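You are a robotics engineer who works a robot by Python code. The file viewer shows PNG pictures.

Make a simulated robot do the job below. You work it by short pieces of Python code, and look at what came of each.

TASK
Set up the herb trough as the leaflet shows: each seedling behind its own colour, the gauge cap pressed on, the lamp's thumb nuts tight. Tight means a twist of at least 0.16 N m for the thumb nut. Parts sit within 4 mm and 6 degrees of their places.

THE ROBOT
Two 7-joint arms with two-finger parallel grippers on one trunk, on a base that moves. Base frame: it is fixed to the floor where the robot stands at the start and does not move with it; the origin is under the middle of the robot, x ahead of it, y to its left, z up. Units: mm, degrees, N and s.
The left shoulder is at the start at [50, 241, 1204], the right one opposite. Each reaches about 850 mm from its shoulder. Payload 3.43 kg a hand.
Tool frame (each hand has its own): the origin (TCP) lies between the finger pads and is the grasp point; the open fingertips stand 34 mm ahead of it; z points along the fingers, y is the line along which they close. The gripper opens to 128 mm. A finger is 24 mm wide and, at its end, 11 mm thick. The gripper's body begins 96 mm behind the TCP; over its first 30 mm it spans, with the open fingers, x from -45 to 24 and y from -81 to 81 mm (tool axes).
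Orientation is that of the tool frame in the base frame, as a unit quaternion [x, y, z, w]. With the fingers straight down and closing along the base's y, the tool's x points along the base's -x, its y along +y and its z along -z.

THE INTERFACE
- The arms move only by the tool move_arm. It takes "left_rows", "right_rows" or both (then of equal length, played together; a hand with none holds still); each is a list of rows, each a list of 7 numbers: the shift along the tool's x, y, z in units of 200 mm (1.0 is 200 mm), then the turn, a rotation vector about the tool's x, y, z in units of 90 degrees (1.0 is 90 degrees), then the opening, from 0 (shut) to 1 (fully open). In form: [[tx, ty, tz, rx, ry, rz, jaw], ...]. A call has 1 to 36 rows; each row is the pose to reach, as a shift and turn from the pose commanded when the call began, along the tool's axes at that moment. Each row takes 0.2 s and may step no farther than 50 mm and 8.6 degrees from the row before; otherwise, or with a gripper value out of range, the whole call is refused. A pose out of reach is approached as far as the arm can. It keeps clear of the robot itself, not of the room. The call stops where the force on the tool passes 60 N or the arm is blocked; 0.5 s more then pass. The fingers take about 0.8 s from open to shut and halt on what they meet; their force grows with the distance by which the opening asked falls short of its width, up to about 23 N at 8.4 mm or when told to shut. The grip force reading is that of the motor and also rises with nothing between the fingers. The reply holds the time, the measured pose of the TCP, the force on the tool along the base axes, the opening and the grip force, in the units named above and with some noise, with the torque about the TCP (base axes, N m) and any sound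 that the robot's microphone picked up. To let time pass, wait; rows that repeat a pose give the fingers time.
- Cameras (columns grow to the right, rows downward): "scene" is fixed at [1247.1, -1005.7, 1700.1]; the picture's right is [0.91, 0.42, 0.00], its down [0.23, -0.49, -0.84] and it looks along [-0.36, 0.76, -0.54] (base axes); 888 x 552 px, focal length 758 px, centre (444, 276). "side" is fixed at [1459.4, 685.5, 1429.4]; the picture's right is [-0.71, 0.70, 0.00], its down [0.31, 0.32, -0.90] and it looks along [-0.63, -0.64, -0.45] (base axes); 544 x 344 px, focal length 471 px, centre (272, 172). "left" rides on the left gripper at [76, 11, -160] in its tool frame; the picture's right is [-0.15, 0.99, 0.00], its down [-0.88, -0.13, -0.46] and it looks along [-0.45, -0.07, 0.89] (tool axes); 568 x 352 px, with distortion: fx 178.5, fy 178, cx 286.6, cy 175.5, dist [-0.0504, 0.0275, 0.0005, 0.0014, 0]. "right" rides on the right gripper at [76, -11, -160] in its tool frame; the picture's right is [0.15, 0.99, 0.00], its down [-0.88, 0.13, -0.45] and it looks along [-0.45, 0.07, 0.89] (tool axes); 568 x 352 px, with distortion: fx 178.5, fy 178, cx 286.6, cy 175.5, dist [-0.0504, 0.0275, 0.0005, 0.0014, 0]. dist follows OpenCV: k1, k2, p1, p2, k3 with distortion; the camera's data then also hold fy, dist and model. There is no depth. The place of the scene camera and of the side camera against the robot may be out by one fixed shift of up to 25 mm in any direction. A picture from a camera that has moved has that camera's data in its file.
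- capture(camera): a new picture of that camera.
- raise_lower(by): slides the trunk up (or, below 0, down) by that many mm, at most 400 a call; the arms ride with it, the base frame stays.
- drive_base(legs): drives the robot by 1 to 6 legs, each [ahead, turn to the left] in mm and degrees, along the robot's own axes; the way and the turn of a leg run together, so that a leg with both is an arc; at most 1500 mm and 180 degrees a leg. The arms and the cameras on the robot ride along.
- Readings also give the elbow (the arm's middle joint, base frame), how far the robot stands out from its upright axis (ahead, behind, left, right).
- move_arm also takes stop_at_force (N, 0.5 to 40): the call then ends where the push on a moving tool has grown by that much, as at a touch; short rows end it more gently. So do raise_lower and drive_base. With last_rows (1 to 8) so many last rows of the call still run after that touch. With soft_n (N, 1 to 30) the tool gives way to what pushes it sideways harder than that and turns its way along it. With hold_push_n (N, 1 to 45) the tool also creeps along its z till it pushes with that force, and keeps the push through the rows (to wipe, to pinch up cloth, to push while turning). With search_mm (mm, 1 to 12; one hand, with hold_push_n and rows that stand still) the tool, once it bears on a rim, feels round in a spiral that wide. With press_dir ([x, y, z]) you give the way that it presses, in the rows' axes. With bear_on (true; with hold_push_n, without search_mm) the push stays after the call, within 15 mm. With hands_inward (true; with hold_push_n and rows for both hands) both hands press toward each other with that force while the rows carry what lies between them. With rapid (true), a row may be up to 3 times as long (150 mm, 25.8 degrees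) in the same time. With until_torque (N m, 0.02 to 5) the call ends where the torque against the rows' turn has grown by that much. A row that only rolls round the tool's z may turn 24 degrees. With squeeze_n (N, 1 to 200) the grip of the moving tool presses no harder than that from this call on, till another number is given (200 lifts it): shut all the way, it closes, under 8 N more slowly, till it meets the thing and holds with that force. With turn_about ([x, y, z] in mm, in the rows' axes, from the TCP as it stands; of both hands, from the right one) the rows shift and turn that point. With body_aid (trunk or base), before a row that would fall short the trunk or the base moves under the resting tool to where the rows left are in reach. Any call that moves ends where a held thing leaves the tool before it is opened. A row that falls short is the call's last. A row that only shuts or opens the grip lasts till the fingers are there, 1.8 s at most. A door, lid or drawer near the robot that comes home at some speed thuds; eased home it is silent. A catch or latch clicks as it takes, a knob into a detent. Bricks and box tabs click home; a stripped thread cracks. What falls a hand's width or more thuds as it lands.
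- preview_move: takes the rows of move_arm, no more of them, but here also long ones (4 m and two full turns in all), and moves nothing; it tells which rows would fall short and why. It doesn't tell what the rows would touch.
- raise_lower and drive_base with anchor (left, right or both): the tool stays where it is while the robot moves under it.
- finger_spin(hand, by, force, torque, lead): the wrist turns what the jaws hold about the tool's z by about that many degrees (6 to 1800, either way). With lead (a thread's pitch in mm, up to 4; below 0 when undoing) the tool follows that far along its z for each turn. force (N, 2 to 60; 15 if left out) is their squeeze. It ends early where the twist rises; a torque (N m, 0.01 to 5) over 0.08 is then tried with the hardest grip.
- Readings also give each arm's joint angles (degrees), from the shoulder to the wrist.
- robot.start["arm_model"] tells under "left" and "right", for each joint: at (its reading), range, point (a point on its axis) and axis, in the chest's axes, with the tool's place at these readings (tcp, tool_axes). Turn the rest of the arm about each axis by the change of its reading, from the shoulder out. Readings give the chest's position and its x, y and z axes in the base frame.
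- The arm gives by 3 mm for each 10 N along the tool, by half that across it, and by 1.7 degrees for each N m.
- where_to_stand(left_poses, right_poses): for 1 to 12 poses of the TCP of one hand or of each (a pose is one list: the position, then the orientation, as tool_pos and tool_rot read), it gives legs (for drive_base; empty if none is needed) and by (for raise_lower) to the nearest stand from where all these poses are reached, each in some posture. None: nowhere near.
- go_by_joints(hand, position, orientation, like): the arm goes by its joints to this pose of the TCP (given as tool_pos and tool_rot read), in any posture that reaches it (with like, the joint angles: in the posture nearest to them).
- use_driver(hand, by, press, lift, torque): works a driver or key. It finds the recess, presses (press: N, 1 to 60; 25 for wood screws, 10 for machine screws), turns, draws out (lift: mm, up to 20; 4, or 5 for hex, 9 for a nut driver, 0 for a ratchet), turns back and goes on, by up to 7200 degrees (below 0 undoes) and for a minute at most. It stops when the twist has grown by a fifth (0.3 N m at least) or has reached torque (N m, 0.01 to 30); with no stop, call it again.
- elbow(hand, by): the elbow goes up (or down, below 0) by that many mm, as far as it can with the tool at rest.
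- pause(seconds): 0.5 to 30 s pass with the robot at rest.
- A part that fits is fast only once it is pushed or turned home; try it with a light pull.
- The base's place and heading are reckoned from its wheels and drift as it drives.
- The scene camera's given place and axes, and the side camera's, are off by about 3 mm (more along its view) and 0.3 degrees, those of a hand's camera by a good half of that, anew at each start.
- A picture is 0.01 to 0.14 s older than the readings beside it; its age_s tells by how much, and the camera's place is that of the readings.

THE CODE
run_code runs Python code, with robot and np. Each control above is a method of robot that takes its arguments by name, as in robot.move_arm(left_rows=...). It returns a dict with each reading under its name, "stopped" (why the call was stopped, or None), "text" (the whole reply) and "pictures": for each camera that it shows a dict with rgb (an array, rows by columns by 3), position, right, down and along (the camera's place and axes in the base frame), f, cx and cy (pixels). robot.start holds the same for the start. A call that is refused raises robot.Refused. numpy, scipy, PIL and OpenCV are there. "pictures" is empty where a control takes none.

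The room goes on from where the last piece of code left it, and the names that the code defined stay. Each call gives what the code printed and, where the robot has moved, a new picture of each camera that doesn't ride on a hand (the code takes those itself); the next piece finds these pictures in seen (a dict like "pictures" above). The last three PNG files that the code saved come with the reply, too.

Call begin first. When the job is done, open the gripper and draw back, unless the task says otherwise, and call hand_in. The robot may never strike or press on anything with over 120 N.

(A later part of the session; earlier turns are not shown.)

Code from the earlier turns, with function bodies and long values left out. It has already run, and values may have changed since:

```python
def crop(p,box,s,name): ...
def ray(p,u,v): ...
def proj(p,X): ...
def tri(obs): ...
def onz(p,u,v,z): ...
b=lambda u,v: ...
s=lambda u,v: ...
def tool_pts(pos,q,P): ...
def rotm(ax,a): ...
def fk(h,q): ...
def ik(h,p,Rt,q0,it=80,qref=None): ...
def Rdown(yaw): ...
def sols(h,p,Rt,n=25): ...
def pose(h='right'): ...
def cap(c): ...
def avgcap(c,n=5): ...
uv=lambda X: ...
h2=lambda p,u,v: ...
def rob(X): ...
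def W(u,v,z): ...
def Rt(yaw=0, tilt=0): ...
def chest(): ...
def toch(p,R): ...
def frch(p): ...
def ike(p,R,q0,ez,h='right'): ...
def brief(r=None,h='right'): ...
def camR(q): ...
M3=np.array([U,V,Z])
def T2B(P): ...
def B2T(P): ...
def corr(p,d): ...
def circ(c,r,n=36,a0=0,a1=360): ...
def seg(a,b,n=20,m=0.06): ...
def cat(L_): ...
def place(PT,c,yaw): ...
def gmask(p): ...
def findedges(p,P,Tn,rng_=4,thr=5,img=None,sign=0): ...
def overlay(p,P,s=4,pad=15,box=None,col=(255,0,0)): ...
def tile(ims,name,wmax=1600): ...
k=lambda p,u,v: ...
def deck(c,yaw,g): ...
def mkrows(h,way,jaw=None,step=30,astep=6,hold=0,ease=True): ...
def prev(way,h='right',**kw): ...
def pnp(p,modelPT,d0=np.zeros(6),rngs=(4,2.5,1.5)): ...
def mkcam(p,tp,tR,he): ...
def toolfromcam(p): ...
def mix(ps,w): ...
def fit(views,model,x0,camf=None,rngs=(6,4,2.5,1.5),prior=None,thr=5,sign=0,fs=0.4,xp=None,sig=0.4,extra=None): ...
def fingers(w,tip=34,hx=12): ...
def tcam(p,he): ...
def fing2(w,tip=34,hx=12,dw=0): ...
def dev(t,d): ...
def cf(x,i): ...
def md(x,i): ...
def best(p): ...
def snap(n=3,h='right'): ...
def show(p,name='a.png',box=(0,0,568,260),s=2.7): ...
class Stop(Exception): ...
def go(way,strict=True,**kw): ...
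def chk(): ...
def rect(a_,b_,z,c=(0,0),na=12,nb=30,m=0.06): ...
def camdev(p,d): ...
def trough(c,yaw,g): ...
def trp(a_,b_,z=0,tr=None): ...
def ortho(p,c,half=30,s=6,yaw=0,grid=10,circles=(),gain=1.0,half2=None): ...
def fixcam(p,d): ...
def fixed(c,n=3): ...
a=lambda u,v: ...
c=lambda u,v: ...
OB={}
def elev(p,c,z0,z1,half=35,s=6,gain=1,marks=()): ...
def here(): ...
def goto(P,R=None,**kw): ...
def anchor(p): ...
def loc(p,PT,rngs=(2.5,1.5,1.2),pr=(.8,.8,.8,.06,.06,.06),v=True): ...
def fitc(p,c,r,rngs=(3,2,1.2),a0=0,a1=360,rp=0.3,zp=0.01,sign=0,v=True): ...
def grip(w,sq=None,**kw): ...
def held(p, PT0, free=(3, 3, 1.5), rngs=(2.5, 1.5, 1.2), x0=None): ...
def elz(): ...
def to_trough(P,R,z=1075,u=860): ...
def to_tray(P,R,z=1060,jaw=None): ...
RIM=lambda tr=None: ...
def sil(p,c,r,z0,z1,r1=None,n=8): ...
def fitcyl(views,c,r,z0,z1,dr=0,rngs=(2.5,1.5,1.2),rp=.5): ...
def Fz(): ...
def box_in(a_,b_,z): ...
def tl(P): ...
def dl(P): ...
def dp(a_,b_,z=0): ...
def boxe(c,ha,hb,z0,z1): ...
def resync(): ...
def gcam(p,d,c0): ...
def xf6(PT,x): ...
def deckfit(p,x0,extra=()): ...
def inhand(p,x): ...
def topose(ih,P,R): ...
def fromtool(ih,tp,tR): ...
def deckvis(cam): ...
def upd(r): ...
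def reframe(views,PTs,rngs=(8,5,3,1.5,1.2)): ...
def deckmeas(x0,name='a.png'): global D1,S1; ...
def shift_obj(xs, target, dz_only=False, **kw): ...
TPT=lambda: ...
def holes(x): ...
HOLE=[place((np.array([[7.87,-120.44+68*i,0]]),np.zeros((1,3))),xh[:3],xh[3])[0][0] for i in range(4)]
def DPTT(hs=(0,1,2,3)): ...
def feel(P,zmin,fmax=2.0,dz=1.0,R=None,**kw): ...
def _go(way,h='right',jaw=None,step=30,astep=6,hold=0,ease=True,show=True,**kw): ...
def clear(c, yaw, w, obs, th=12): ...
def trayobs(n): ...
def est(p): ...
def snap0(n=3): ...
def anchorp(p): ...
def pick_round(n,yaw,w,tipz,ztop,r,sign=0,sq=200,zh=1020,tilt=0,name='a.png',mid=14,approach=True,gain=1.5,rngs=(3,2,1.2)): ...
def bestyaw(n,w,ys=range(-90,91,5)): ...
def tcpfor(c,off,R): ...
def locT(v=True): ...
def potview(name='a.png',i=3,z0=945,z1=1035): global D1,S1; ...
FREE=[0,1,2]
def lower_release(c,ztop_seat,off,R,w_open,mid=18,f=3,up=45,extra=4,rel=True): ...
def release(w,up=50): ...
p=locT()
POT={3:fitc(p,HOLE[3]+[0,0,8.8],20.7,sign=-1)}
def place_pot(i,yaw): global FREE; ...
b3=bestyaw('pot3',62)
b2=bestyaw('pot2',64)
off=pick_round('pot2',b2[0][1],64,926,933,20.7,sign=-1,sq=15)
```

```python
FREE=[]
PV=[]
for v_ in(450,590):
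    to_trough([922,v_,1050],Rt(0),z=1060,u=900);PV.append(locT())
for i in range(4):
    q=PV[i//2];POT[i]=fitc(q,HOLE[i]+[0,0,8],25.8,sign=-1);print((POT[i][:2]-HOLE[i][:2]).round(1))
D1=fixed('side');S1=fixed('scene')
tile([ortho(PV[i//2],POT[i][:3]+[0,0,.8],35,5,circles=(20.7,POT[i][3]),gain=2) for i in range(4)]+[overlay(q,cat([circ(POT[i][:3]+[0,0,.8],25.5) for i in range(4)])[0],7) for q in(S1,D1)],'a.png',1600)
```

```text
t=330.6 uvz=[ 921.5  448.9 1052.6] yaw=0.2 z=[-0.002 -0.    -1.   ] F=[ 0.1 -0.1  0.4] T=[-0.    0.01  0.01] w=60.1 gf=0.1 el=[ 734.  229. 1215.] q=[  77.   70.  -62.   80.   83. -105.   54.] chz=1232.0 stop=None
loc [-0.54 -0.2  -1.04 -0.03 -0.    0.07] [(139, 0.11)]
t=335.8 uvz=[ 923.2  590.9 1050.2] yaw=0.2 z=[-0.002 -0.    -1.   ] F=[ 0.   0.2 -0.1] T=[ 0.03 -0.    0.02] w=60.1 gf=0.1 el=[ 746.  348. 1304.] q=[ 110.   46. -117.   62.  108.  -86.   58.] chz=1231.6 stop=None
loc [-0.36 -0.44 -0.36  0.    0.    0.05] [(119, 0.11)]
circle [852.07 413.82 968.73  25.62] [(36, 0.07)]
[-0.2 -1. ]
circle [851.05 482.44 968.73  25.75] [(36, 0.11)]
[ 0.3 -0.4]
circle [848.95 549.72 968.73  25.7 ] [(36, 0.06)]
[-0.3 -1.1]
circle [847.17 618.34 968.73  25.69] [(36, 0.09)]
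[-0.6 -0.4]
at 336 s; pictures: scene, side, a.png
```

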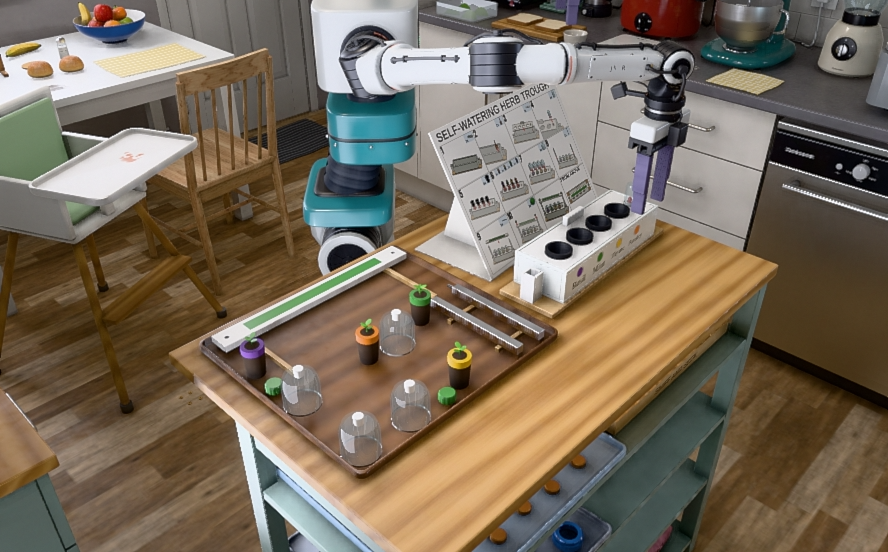

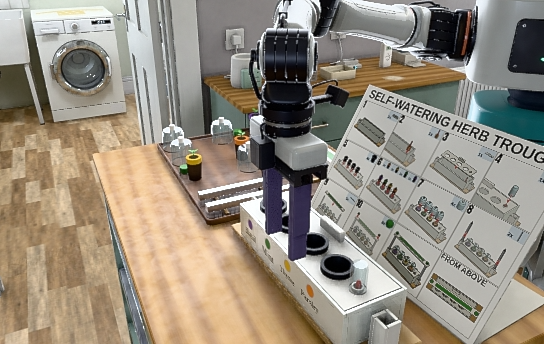

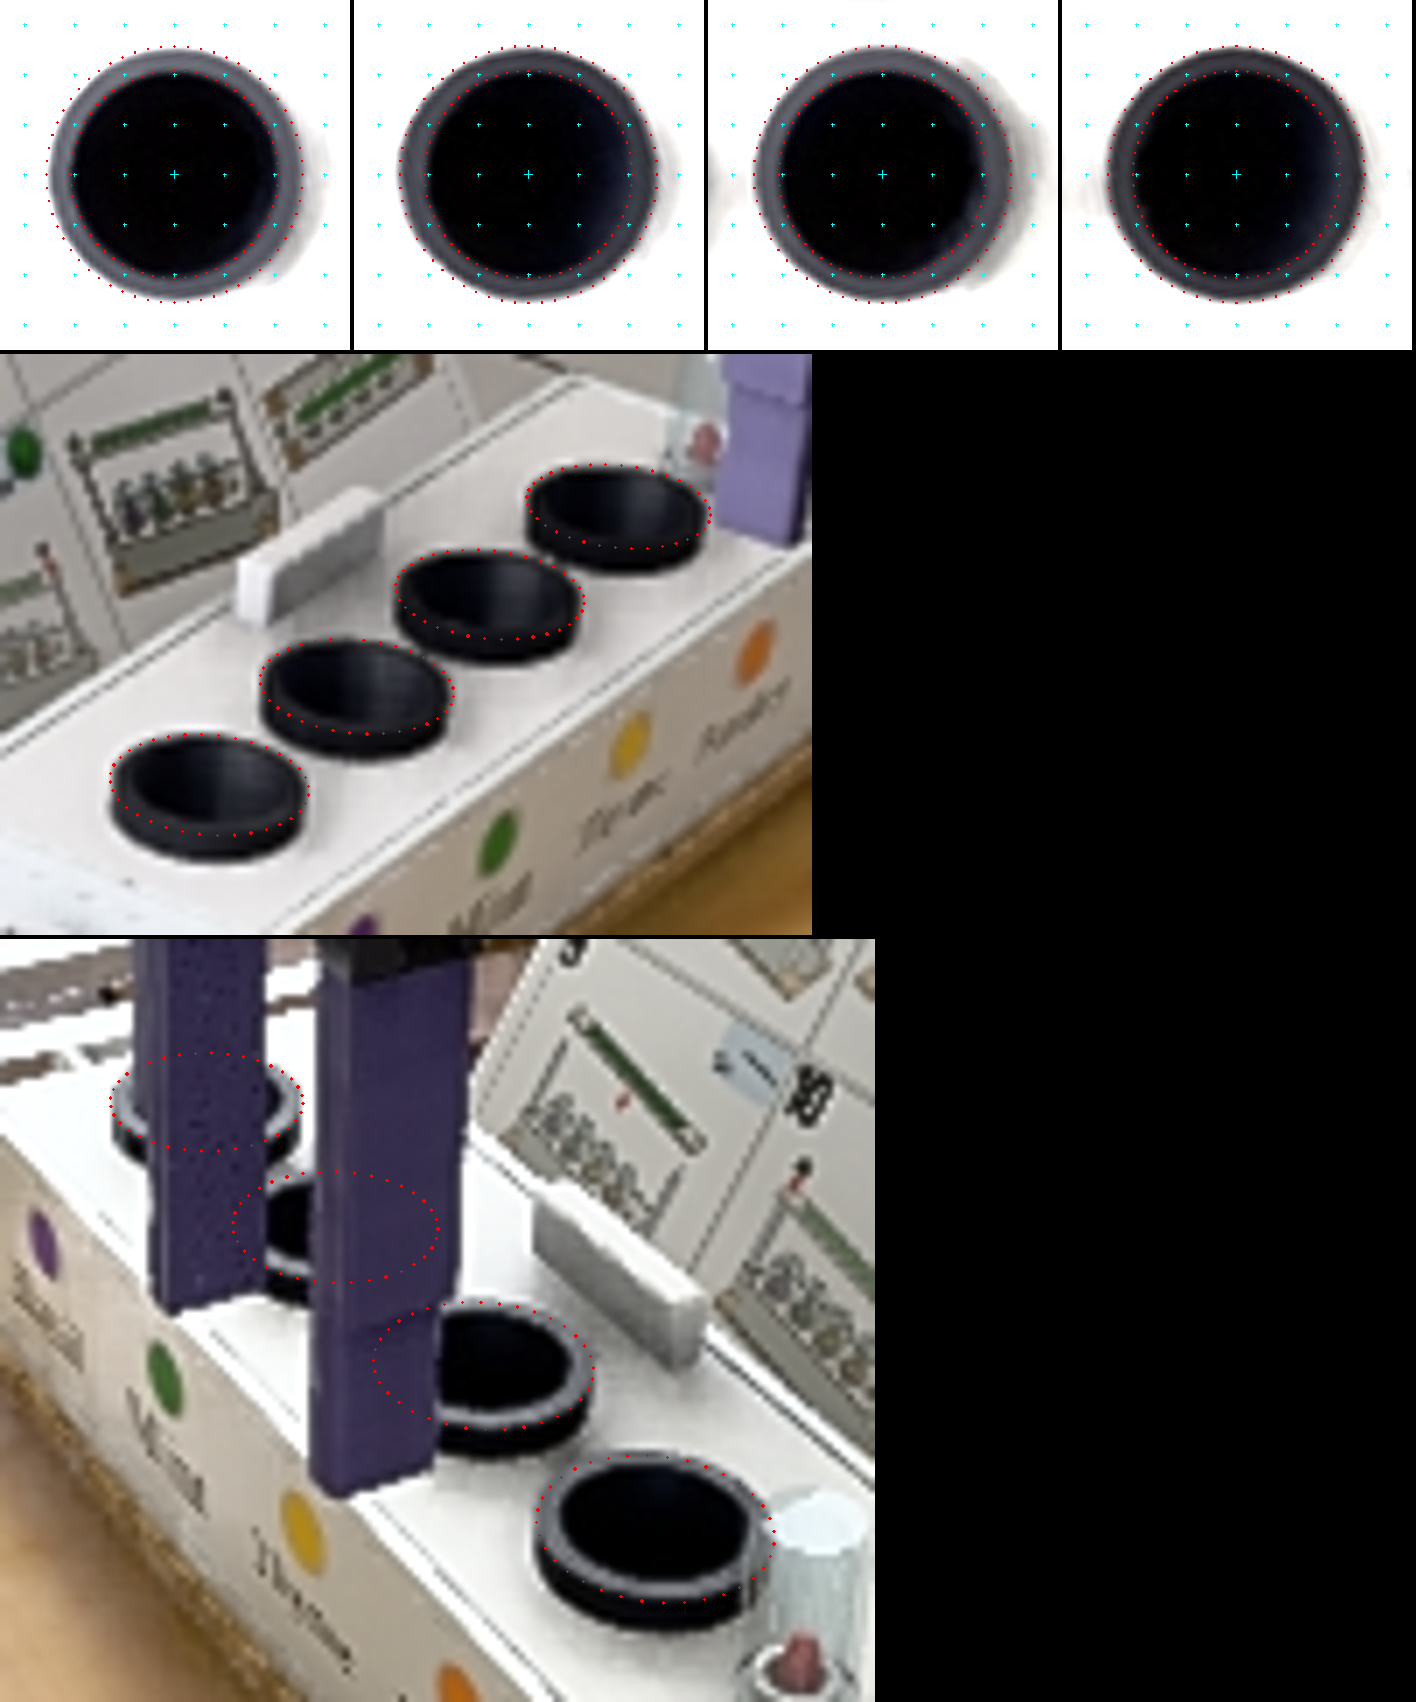

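```python
def cylout(p,c,r,h,n=40,r2=None):
    # outline of an upright cylinder (top centre c, height h) seen from above
    P,T_=circ(c,r,n);cam=B2T(p['position']);nr=(P-np.array(c))[:,:2]/r
    vis=((cam[:2]-P[:,:2])*nr).sum(1)>0
    P=P.copy();P[vis,2]-=h
    if r2 is not None: P[vis,:2]=np.array(c[:2])+nr[vis]*r2
    return P,T_
CYLH=[0]
def fitc(p,c,r,rngs=(3,2,1.2),rp=0.3,zp=0.01,sign=0,v=True,h=None):
    vs_=p if isinstance(p,list) else [p];h=CYLH[0] if h is None else h
    x,e=fit(vs_,lambda x,i:cylout(vs_[i],x[:3],x[3],h) if h else circ(x[:3],x[3],36),np.r_[c[:3],r],prior=[5,5,zp,rp],rngs=rngs,sign=sign)
    if v: print('circle',x.round(2),e)
    return x
for i in range(4): POT[i]=fitc(PV[i//2],HOLE[i]+[0,0,8.8],25.6,sign=-1,h=8.8)
USE=[0,1,2,3]
def locT(v=True):
    p=snap0();p=loc(p,cat([TPT()]+[cylout(p,POT[i][:3],POT[i][3],8.8,30) for i in USE]),rngs=(3,1.5,1.2),v=v);anchorp(p);return p
b_=bestyaw('orange',52);print(b_,[(y,round(clear(OB['orange'],y,52,trayobs('orange')))) for y in range(-90,90,15)])
CYLH[0]=12
off=pick_round('orange',65,52,932,941.3,19,sq=12,mid=28,gain=1.1)
```

```text
circle [852.05 413.89 969.53  25.52] [(40, 0.08)]
circle [851.03 482.53 969.53  25.53] [(40, 0.06)]
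circle [848.95 549.79 969.53  25.6 ] [(40, 0.06)]
circle [847.17 618.35 969.53  25.53] [(40, 0.05)]
[(np.float64(23.4), 85), (np.float64(21.7), 80), (np.float64(20.9), 90), (np.float64(20.9), -90)] [(-90, 21), (-75, 14), (-60, 6), (-45, -3), (-30, -10), (-15, -10), (0, -9), (15, -10), (30, -5), (45, 4), (60, 12), (75, 19)]
t=342.7 uvz=[ 752.9   35.1 1021. ] yaw=64.9 z=[-0.001  0.001 -1.   ] F=[-0.2 -0.7  0.6] T=[ 0.04 -0.02  0.  ] w=51.9 gf=0.1 el=[ 454.   29. 1234.] q=[ 90. 138. -86.  97.  91. -94. -60.] chz=1232.0 stop=None
circle [753.88  34.11 941.3   18.73] [(40, 0.06)]
circle [752.92  34.61 941.3   18.63] [(40, 0.08)]
t=345.7 uvz=[752.3  33.6 966.4] yaw=64.9 z=[-0.001  0.001 -1.   ] F=[-0.2  0.   0.9] T=[-0.01 -0.01  0.01] w=51.9 gf=0.1 el=[ 451.   27. 1221.] q=[ 92. 138. -95.  97.  88. -87. -60.] chz=1232.0 stop=None
at [753.   33.1 965.4]
t=348.0 uvz=[753.7  32.8 965.4] yaw=64.9 z=[-0.001  0.001 -1.   ] F=[-0.1  0.2  0.6] T=[-0.01  0.03 -0.01] w=35.7 gf=10.9 el=[ 451.   27. 1221.] q=[ 93. 138. -96.  97.  88. -86. -60.] chz=1232.0 stop=None
t=349.5 uvz=[751.6  32.9 989.2] yaw=64.9 z=[-0.001  0.001 -1.   ] F=[0.  0.5 0.2] T=[-0.05 -0.05 -0.03] w=35.7 gf=10.9 el=[ 452.   29. 1225.] q=[ 92. 138. -91.  97.  89. -90. -61.] chz=1231.9 stop=None
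circle [752.81  33.84 965.07  18.72] [(24, 0.09)]
in hand [-1.79  0.21 24.04]
at 350 s; pictures: scene, side, a.png
```

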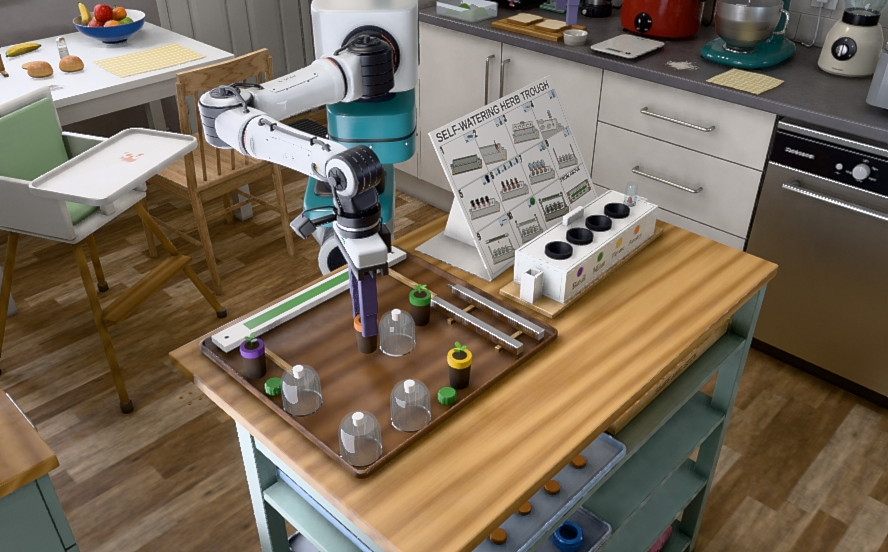

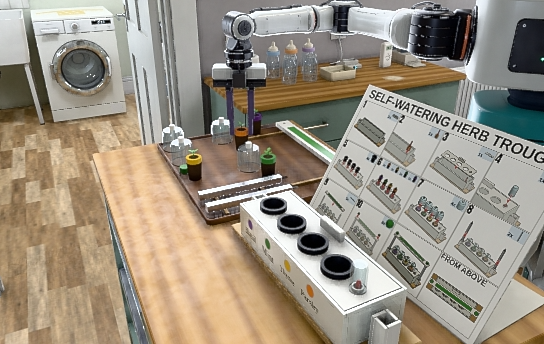

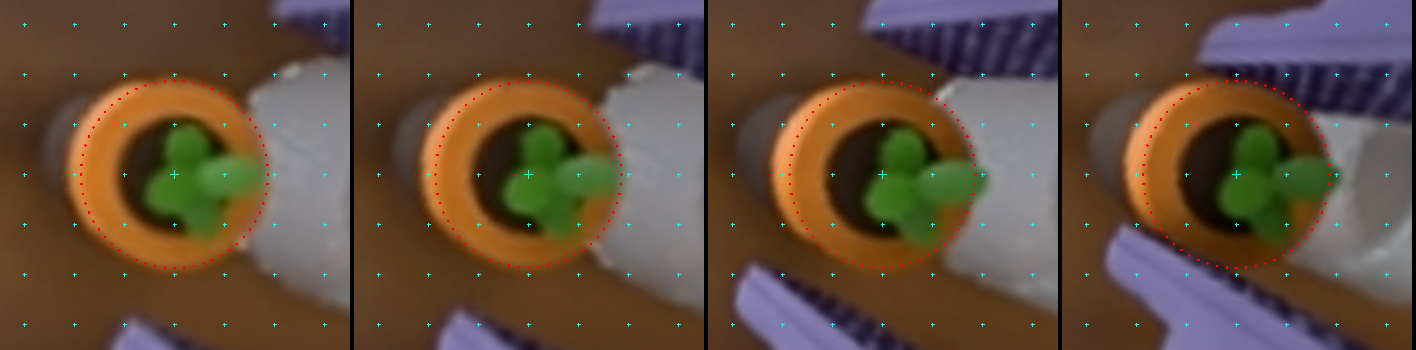

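```python
def hover_seed(i,yaw):
    global USE
    USE=[j for j in range(4) if j!=i];R=Rt(yaw);c=np.r_[POT[i][:2],969.5+66]
    to_trough(tcpfor(c,off,R),R,z=1105)
    p=locT();zt=here()[2]-off[2];global D1,S1;D1=fixed('side');S1=fixed('scene')
    x=fitcyl([D1,S1],POT[i],15.2,zt-50,zt-38,dr=.5);pred=here()+(M3@R)@off;print('foot vs collar',(x[:2]-pred[:2]).round(1))
    tile([elev(q,POT[i],955,1050,35,5,1.2) for q in(D1,S1)],'c.png');return R
R=hover_seed(3,50)
P=lower_release(POT[3],980.5,off,R,46,mid=20,extra=6)
potview('b.png',3,950,1010)
```

```text
t=359.5 uvz=[ 844.9  616.8 1057.8] yaw=50.1 z=[ 0.001  0.003 -1.   ] F=[-0.4 -0.5 -0.3] T=[-0.03 -0.02 -0.02] w=35.7 gf=10.7 el=[ 741.  338. 1325.] q=[ 116.   47. -120.   81.  109.  -83.   24.] chz=1232.0 stop=None
loc [ 0.41  0.58 -0.45 -0.   -0.01 -0.01] [(136, 0.1)]
cyl [845.81 618.14  15.35] [(15, 0.18), (16, 0.18)]
foot vs collar [-0.3 -0.9]
loc [ 0.26 -0.46 -0.14 -0.01 -0.01 -0.01] [(128, 0.12)]
err [ 0.4 -0.8 19.4]
t=364.2 uvz=[ 846.7  617.8 1007.5] yaw=50.1 z=[ 0.002  0.001 -1.   ] F=[ 0.1  0.9 -0.9] T=[ 0.01 -0.03 -0.02] w=35.7 gf=10.2 el=[ 750.  339. 1306.] q=[ 112.   47. -122.   82.  107.  -77.   24.] chz=1231.9 stop=stopped in row 11 (right hand): the force on the tool changed by as much as was asked; the commanded pose now lies on the row's line, as far along as the tool got
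   > stopped in row 11 (right hand): the force on the tool changed by as much as was asked; the commanded pose now lies on the row's line, as far along as the tool got
loc [-1.48  0.03 -1.2   0.01 -0.    0.01] [(120, 0.11)]
stop err [-0.7  0.1  1.6] F [ 0.1  0.9 -0.9]
at 364 s; pictures: scene, side, c.png, b.png
```

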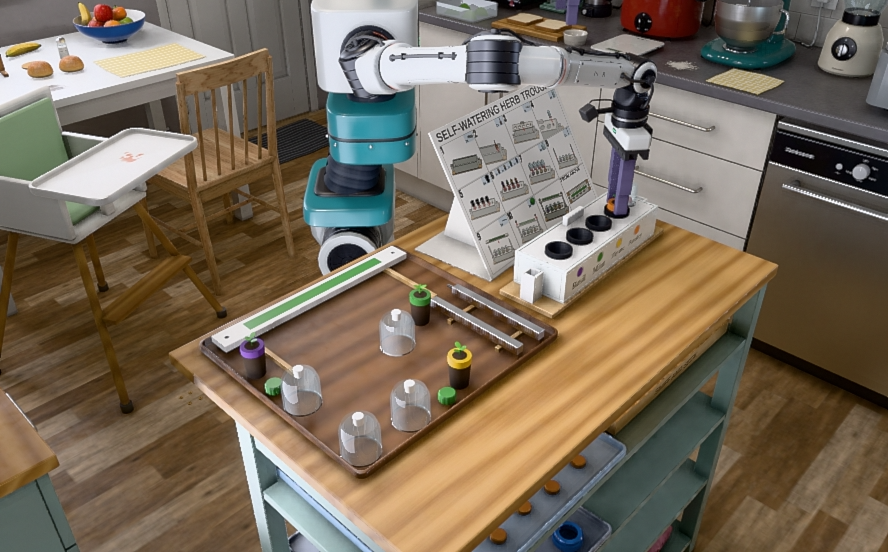

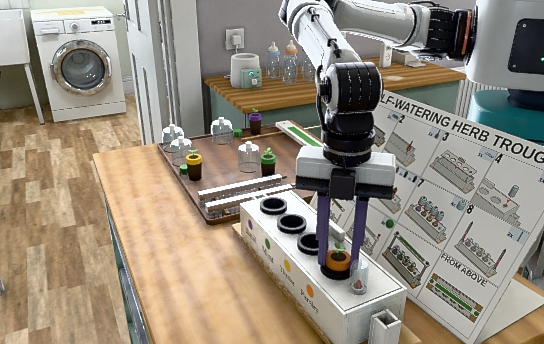

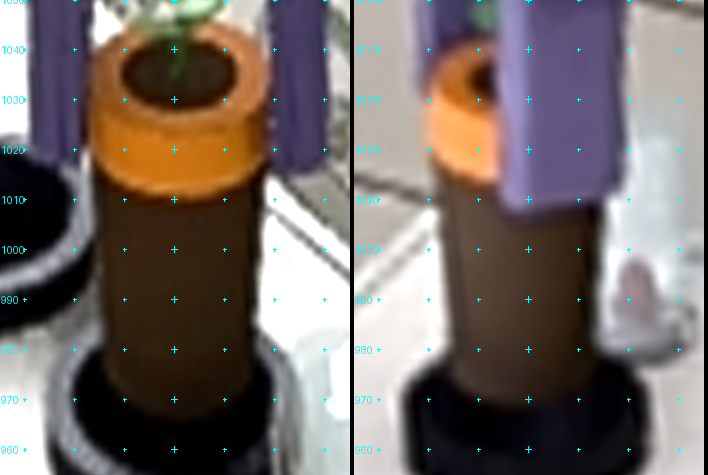

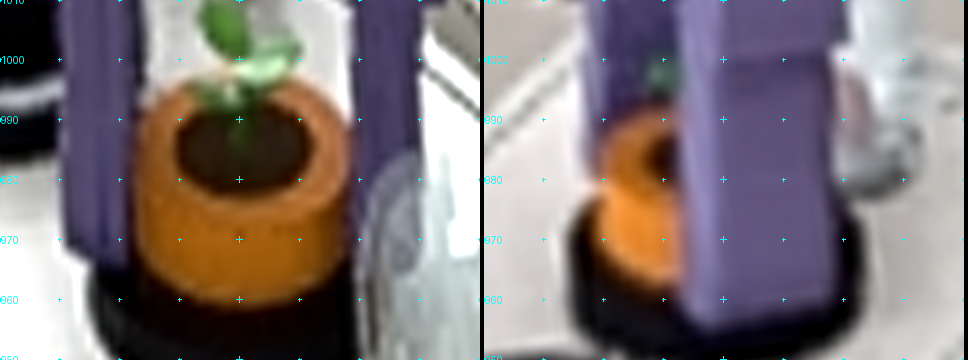

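```python
SEED={}
def after_seed(i):
    release(48,up=55);p=locT();CYLH[0]=12;SEED[i]=fitc(p,np.r_[POT[i][:2],982],18.6);print('vs pot',(SEED[i][:2]-POT[i][:2]).round(1))
    global D1,S1;D1=fixed('side');S1=fixed('scene');tile([elev(q,POT[i],950,1015,40,6,1.2) for q in(D1,S1)]+[ortho(p,SEED[i][:3],32,6,circles=(18.6,))],'b.png')
after_seed(3)
print([(y,round(clear(OB['yellow'],y,52,trayobs('yellow')+[(OB['nut2'][0],OB['nut2'][1],0)]))) for y in range(-90,90,15)])
off=pick_round('yellow',0,52,932,941.3,18.7,sq=12,mid=28,gain=1.1)
R=hover_seed(2,45)
P=lower_release(POT[2],982,off,R,46,mid=20,extra=5)
assert abs(here()[2]-P[2])<1.8
after_seed(2)
```

```text
loc [-0.5   0.59 -0.5   0.01  0.   -0.01] [(139, 0.08)]
circle [847.63 619.09 982.    19.52] [(33, 0.38)]
vs pot [0.5 0.7]
[(-90, 34), (-75, 41), (-60, 35), (-45, 27), (-30, 20), (-15, 11), (0, 5), (15, 7), (30, 5), (45, 10), (60, 19), (75, 26)]
t=373.0 uvz=[ 902.1   87.8 1020.1] yaw=0.1 z=[-0.004 -0.003 -1.   ] F=[ 0.3  0.1 -0.3] T=[-0.01  0.01 -0.01] w=52.5 gf=0.2 el=[ 604.   74. 1210.] q=[ 104.  108.  -92.   70.   82. -100.    7.] chz=1231.4 stop=None
circle [901.55  89.73 941.3   18.73] [(40, 0.08)]
circle [902.46  90.16 941.3   18.7 ] [(39, 0.15)]
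t=375.9 uvz=[901.3  92.1 965.8] yaw=0.1 z=[-0.002 -0.    -1.   ] F=[ 0.4 -0.2 -1. ] T=[ 0.02 -0.02  0.03] w=52.5 gf=0.0 el=[ 601.   71. 1207.] q=[ 104.  109. -102.   71.   85.  -90.    7.] chz=1230.4 stop=None
at [901.7  92.  966. ]
t=377.7 uvz=[901.2  92.1 965.9] yaw=0.1 z=[-0.002 -0.    -1.   ] F=[-0.  -0.6 -0.3] T=[ 0.04  0.02 -0.01] w=35.3 gf=11.1 el=[ 601.   71. 1207.] q=[ 104.  109. -102.   71.   85.  -90.    7.] chz=1230.4 stop=None
t=379.3 uvz=[901.1  90.  992. ] yaw=0.1 z=[-0.002 -0.    -1.   ] F=[-0.7  0.6 -0.1] T=[ 0.01  0.03 -0.02] w=35.3 gf=11.4 el=[ 601.   72. 1211.] q=[104. 109. -97.  71.  84. -94.   7.] chz=1230.4 stop=None
circle [901.25  90.61 967.04  18.72] [(22, 0.09)]
in hand [-0.37  0.09 24.72]
t=387.7 uvz=[ 849.7  549.6 1059.9] yaw=44.8 z=[ 0.  0. -1.] F=[ 1.   0.3 -0.1] T=[-0.    0.04  0.01] w=35.3 gf=11.2 el=[ 739.  268. 1308.] q=[ 119.   59. -119.   90.  105.  -87.   27.] chz=1231.1 stop=None
loc [-0.3   0.2  -0.87 -0.02 -0.   -0.01] [(158, 0.12)]
cyl [849.01 549.38  15.57] [(15, 0.35), (15, 0.08)]
foot vs collar [ 0.3 -1.2]
loc [ 0.15 -0.3  -0.53 -0.01 -0.01 -0.02] [(148, 0.11)]
err [-0.8  0.4 18.5]
t=392.5 uvz=[ 849.3  548.7 1007.6] yaw=45.0 z=[ 0.002  0.001 -1.   ] F=[ 0.5  0.2 -0.1] T=[ 0.01  0.01 -0.02] w=35.3 gf=11.2 el=[ 745.  275. 1295.] q=[ 114.   60. -121.   91.  102.  -80.   28.] chz=1231.9 stop=stopped in row 12 (right hand): the force on the tool changed by as much as was asked; the commanded pose now lies on the row's line, as far along as the tool got
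   > stopped in row 12 (right hand): the force on the tool changed by as much as was asked; the commanded pose now lies on the row's line, as far along as the tool got
loc [-0.38  0.21 -1.07 -0.01 -0.01 -0.03] [(135, 0.12)]
stop err [-0.1  0.1 -0.5] F [ 0.5  0.2 -0.1]
loc [-0.06  1.26 -0.6  -0.   -0.01 -0.01] [(164, 0.11)]
circle [851.41 550.16 982.    19.04] [(36, 0.4)]
vs pot [2.5 0.4]
at 395 s; pictures: scene, side, a.png, c.png, b.png
```

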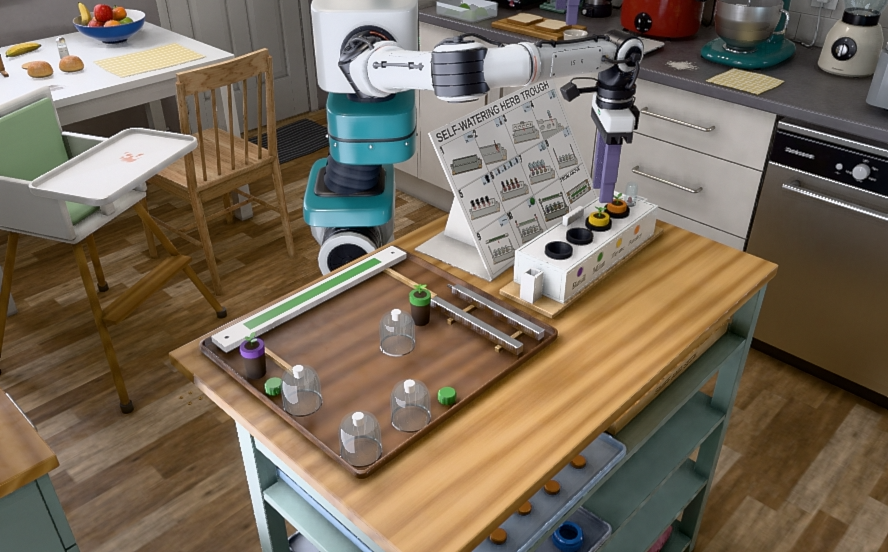

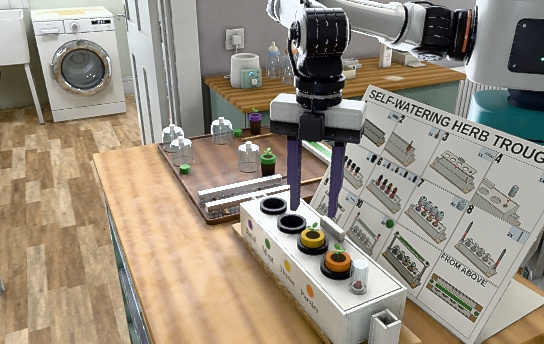

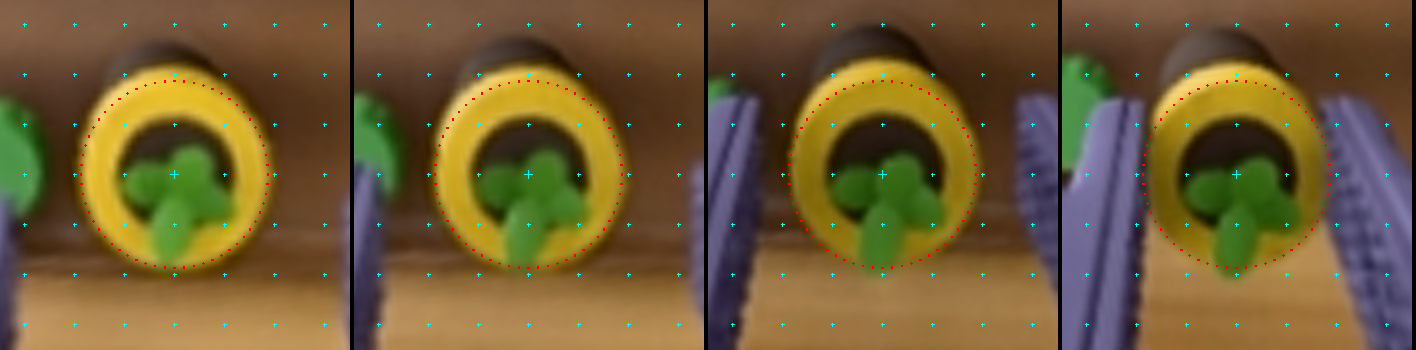

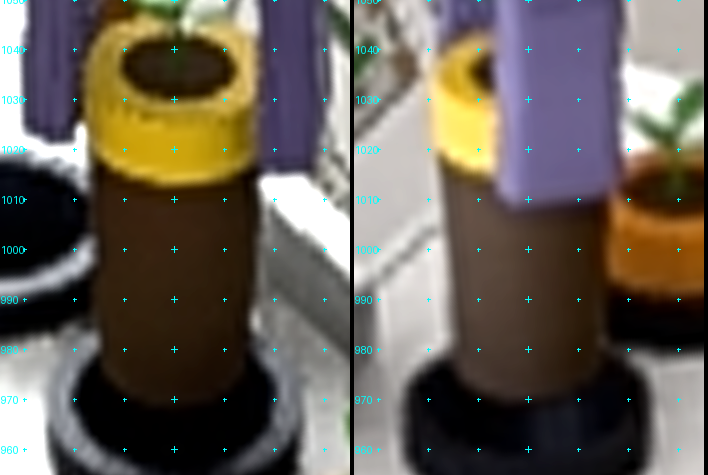

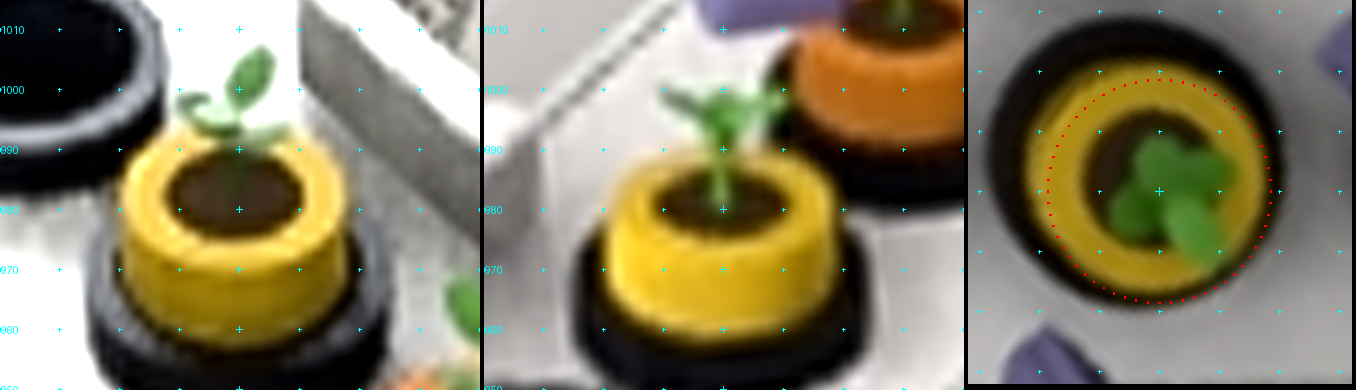

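```python
def after_seed(i):
    release(48,up=55);p=locT();CYLH[0]=12;SEED[i]=fitc(p,np.r_[POT[i][:2],982],18.6,sign=1,rngs=(2,1.5));print('vs pot',(SEED[i][:2]-POT[i][:2]).round(1))
    global D1,S1;D1=fixed('side');S1=fixed('scene');tile([elev(q,POT[i],950,1015,40,6,1.2) for q in(D1,S1)]+[ortho(p,SEED[i][:3],32,6,circles=(18.6,))],'b.png')
print([(y,round(clear(OB['green'],y,52,trayobs('green')))) for y in range(-90,90,15)])
off=pick_round('green',-45,52,932,941.3,18.7,sq=12,mid=28,gain=1.1)
R=hover_seed(1,-50)
P=lower_release(POT[1],982,off,R,46,mid=20,extra=5)
assert abs(here()[2]-P[2])<1.8
after_seed(1)
```

```text
[(-90, 33), (-75, 38), (-60, 31), (-45, 23), (-30, 14), (-15, 8), (0, 7), (15, 8), (30, 6), (45, 9), (60, 16), (75, 25)]
t=400.9 uvz=[ 741.1  168.3 1022.5] yaw=-44.9 z=[ 0.  0. -1.] F=[ 0.1 -0.2 -0.5] T=[0.02 0.01 0.  ] w=52.4 gf=0.0 el=[ 477.   30. 1215.] q=[ 94. 133. -85. 119.  91. -98.  76.] chz=1227.3 stop=None
circle [742.27 166.35 941.3   18.73] [(40, 0.11)]
circle [742.29 166.48 941.3   18.67] [(38, 0.11)]
t=404.5 uvz=[741.5 167.  965.5] yaw=-44.9 z=[ 0.002  0.001 -1.   ] F=[ 0.  -0.7 -0.5] T=[-0.01 -0.    0.02] w=52.4 gf=0.1 el=[ 476.   28. 1207.] q=[ 95. 134. -97. 119.  85. -89.  76.] chz=1229.0 stop=None
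at [741.5 167.5 966.3]
t=406.1 uvz=[741.4 166.9 965.5] yaw=-44.9 z=[ 0.002  0.001 -1.   ] F=[-0.5 -0.5  0.2] T=[0.02 0.05 0.  ] w=35.5 gf=11.4 el=[ 476.   28. 1207.] q=[ 95. 134. -97. 119.  85. -89.  76.] chz=1229.0 stop=None
t=407.6 uvz=[741.2 168.  991.9] yaw=-44.9 z=[ 0.002  0.001 -1.   ] F=[-0.2  0.3 -0.1] T=[-0.    0.01  0.01] w=35.5 gf=10.7 el=[ 475.   30. 1215.] q=[ 94. 134. -92. 119.  88. -93.  76.] chz=1229.0 stop=None
circle [741.85 167.86 966.59  18.68] [(23, 0.06)]
in hand [-0.95  0.15 25.05]
t=415.9 uvz=[ 850.   482.7 1059.3] yaw=-50.1 z=[ 0.  0. -1.] F=[ 0.1 -0.8 -0.9] T=[0.03 0.03 0.01] w=35.5 gf=10.7 el=[ 724.  212. 1292.] q=[ 128.   70. -125.   97.  102.  -90.  118.] chz=1224.9 stop=None
loc [-0.25  0.01 -0.28 -0.01  0.    0.02] [(155, 0.14)]
cyl [849.6  482.54  15.42] [(13, 0.11), (15, 0.17)]
foot vs collar [-1.  -0.4]
loc [-0.14  0.11 -0.91 -0.01 -0.01 -0.  ] [(145, 0.12)]
err [ 0.6  1.3 20.2]
t=420.8 uvz=[ 850.2  481.9 1006.4] yaw=-50.1 z=[ 0.  0. -1.] F=[ 0.7 -0.8 -0.5] T=[-0.02 -0.02  0.03] w=35.5 gf=10.7 el=[ 725.  210. 1273.] q=[ 118.   72. -122.   98.   98.  -84.  119.] chz=1228.6 stop=stopped in row 13 (right hand): the force on the tool changed by as much as was asked; the commanded pose now lies on the row's line, as far along as the tool got
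   > stopped in row 13 (right hand): the force on the tool changed by as much as was asked; the commanded pose now lies on the row's line, as far along as the tool got
loc [-0.28  0.77 -1.47  0.   -0.01  0.02] [(139, 0.14)]
stop err [ 0.2 -0.2 -1.9] F [ 0.7 -0.8 -0.5]
Traceback (most recent call last):
  File "code67", line 9, in <module>
    assert abs(here()[2]-P[2])<1.8
           ^^^^^^^^^^^^^^^^^^^^^^^
AssertionError
at 421 s; pictures: scene, side, a.png, c.png
```

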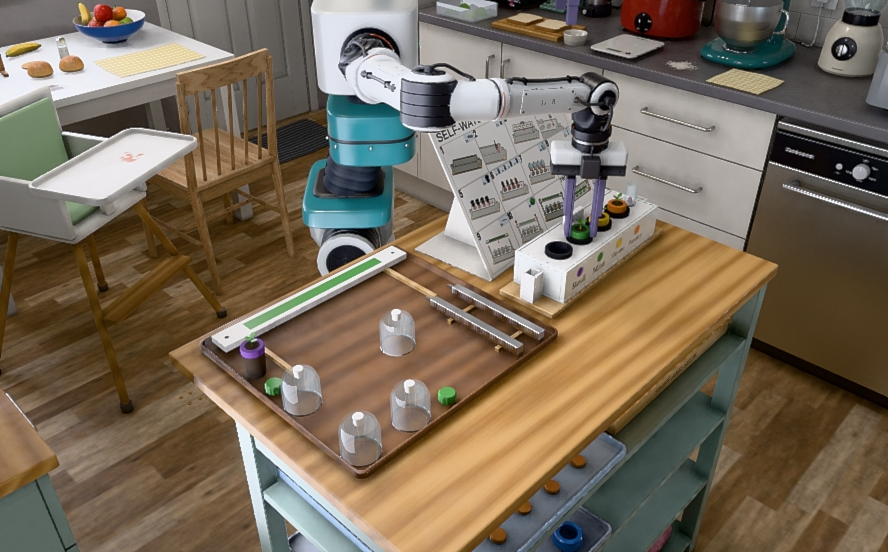

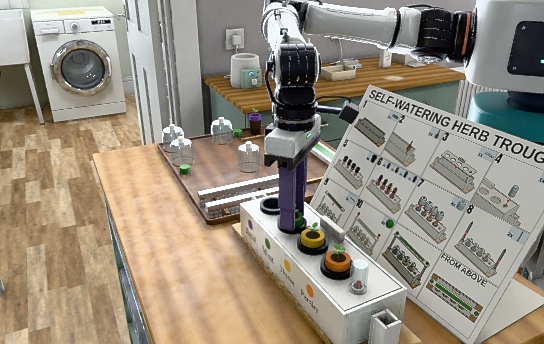

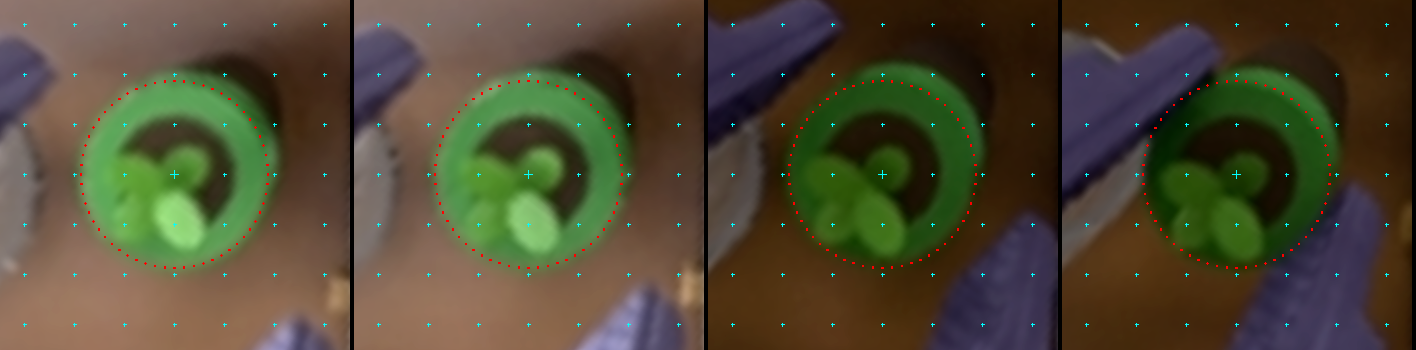

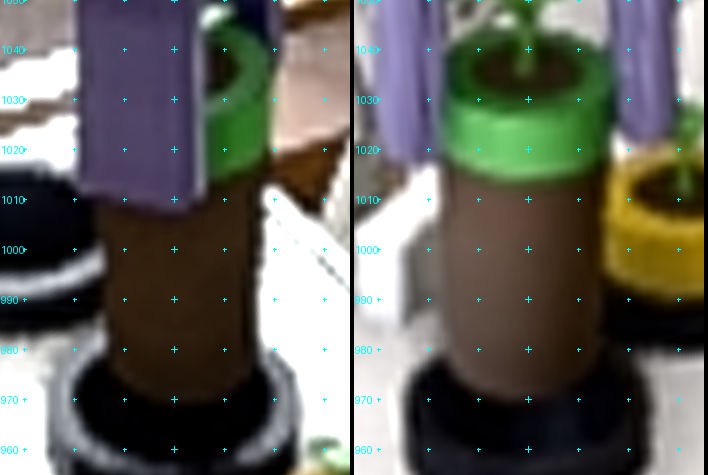

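```python
after_seed(1)
to_tray([760,-60,1040],Rt(0),jaw=52/128,z=1065)
r=upd(robot.elbow(hand='right',by=130));brief(r)
c0=OB['purple']
prev([(T2B([c0[0],c0[1],1010]),Rt(0)),(T2B([c0[0],c0[1],966]),Rt(0)),(T2B([c0[0],c0[1],1030]),Rt(0))])
```

```text
loc [ 1.07  0.26 -1.12 -0.01 -0.02  0.  ] [(159, 0.11)]
circle [850.26 482.2  982.    18.28] [(37, 0.27)]
vs pot [-0.8 -0.3]
t=429.5 uvz=[ 758.7  -61.8 1040.6] yaw=-0.1 z=[ 0.  0. -1.] F=[-0.8 -0.6 -0.2] T=[ 0.02  0.04 -0.01] w=52.2 gf=0.0 el=[ 474.   32. 1242.] q=[ 86. 134. -81.  74.  91. -97. -14.] chz=1224.1 stop=None
t=431.1 uvz=[ 759.   -61.8 1040.4] yaw=0.1 z=[-0.     0.002 -1.   ] F=[-0.1  0.1  0.8] T=[ 0.03 -0.01 -0.02] w=52.2 gf=0.2 el=[ 507.   72. 1370.] q=[ 45. 136. -92.  74. 132. -69. -25.] chz=1224.6 stop=None
every row is in reach
at 431 s; pictures: scene, side, b.png
```

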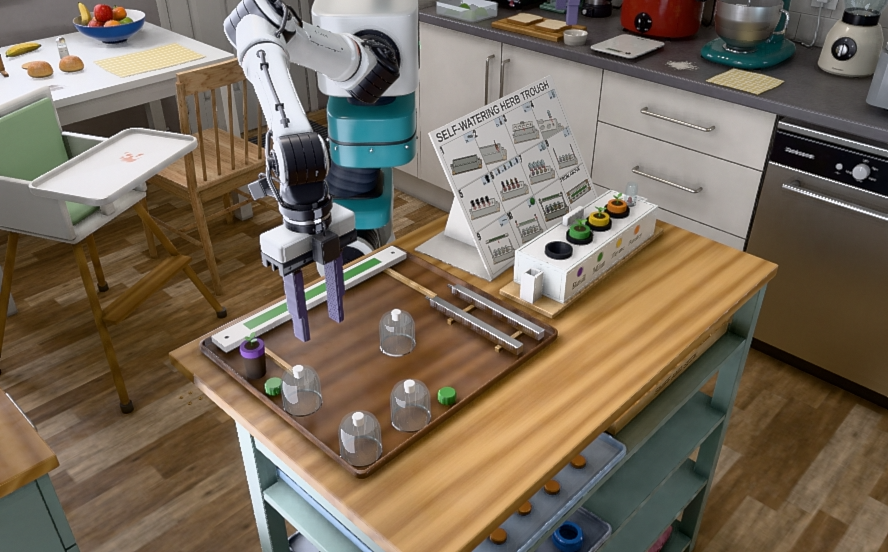

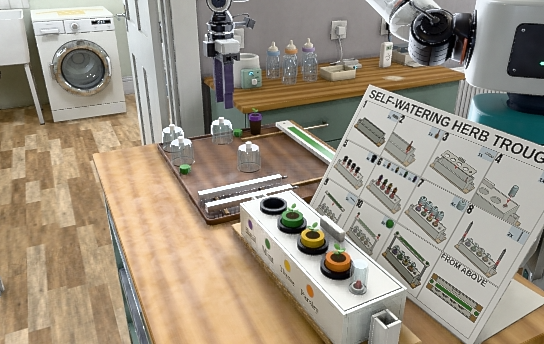

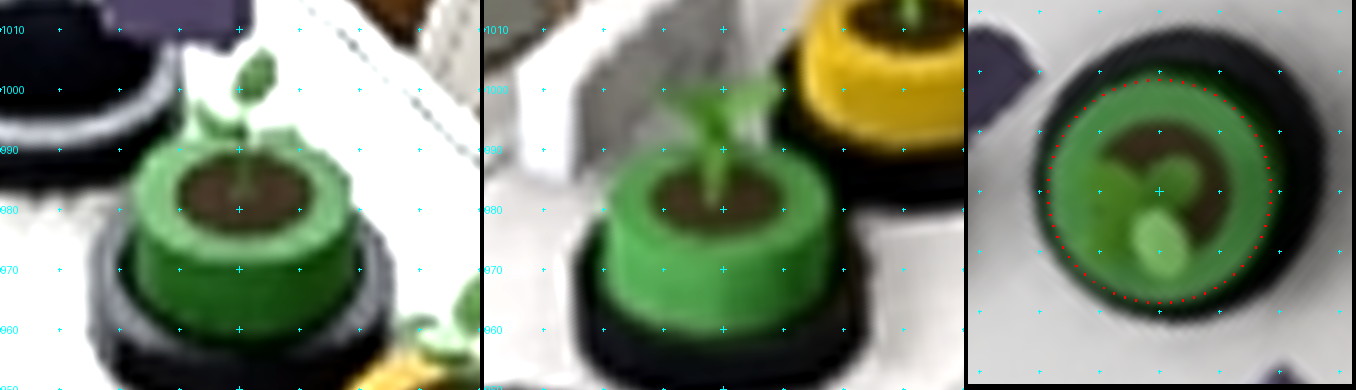

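```python
goto([c0[0],c0[1],1015],Rt(0),hold=1)
CYLH[0]=12
off=pick_round('purple',0,52,932,941.3,18.7,sq=12,mid=28,gain=1.2,approach=False)
h=here();goto([h[0]+15,h[1],1025],step=15)
goto([740,-70,1070]);goto([800,60,1090])
```

```text
t=433.0 uvz=[ 646.2 -112.8 1017.3] yaw=0.1 z=[-0.     0.002 -1.   ] F=[-0.6  0.  -0.1] T=[-0.02 -0.03  0.02] w=52.2 gf=0.1 el=[ 440.   66. 1374.] q=[  51.  146. -107.   79.  134.  -63.  -38.] chz=1224.6 stop=None
circle [ 646.75 -112.14  941.3    18.73] [(40, 0.12)]
circle [ 646.5  -111.91  941.3    18.69] [(40, 0.12)]
t=435.6 uvz=[ 646.8 -111.6  966.4] yaw=0.1 z=[ 0.  0. -1.] F=[ 0.4 -0.1  0.6] T=[ 0.01  0.   -0.02] w=52.2 gf=0.1 el=[ 445.   55. 1352.] q=[  56.  143. -113.   80.  131.  -58.  -37.] chz=1224.6 stop=None
at [ 646.2 -111.4  966. ]
t=437.4 uvz=[ 646.8 -111.7  966.5] yaw=0.1 z=[ 0.  0. -1.] F=[-0.2 -0.4  0.1] T=[ 0.01  0.   -0.02] w=35.5 gf=11.0 el=[ 445.   55. 1352.] q=[  56.  143. -113.   80.  131.  -58.  -37.] chz=1224.6 stop=None
t=439.1 uvz=[ 646.1 -113.4  992.8] yaw=0.1 z=[ 0.  0. -1.] F=[-0.7 -0.1 -0.3] T=[ 0.01 -0.01 -0.02] w=35.5 gf=11.2 el=[ 445.   62. 1368.] q=[  53.  145. -110.   80.  133.  -60.  -38.] chz=1224.7 stop=None
circle [ 647.93 -113.36  967.18   18.71] [(21, 0.07)]
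in hand [-1.42  0.14 24.8 ]
t=440.4 uvz=[ 661.2 -112.4 1025.3] yaw=0.1 z=[-0.     0.002 -1.   ] F=[ 0.2 -0.6 -0.8] T=[-0.03  0.03  0.02] w=35.5 gf=10.7 el=[ 451.   68. 1374.] q=[  50.  145. -105.   77.  134.  -65.  -38.] chz=1224.7 stop=None
t=442.0 uvz=[ 740.1  -69.1 1071.3] yaw=0.1 z=[-0.002  0.002 -1.   ] F=[-0.2 -0.3  0. ] T=[-0.    0.01  0.01] w=35.5 gf=10.9 el=[ 496.   83. 1394.] q=[ 41. 140. -92.  74. 137. -71. -29.] chz=1226.0 stop=None
t=443.7 uvz=[ 800.1   59.7 1090. ] yaw=0.1 z=[-0.002  0.002 -1.   ] F=[-0.2  0.3  0.6] T=[-0.02 -0.02  0.02] w=35.5 gf=11.5 el=[ 516.  104. 1416.] q=[ 33. 140. -72.  89. 133. -70.  -6.] chz=1225.8 stop=None
at 444 s; pictures: scene, side, a.png
```

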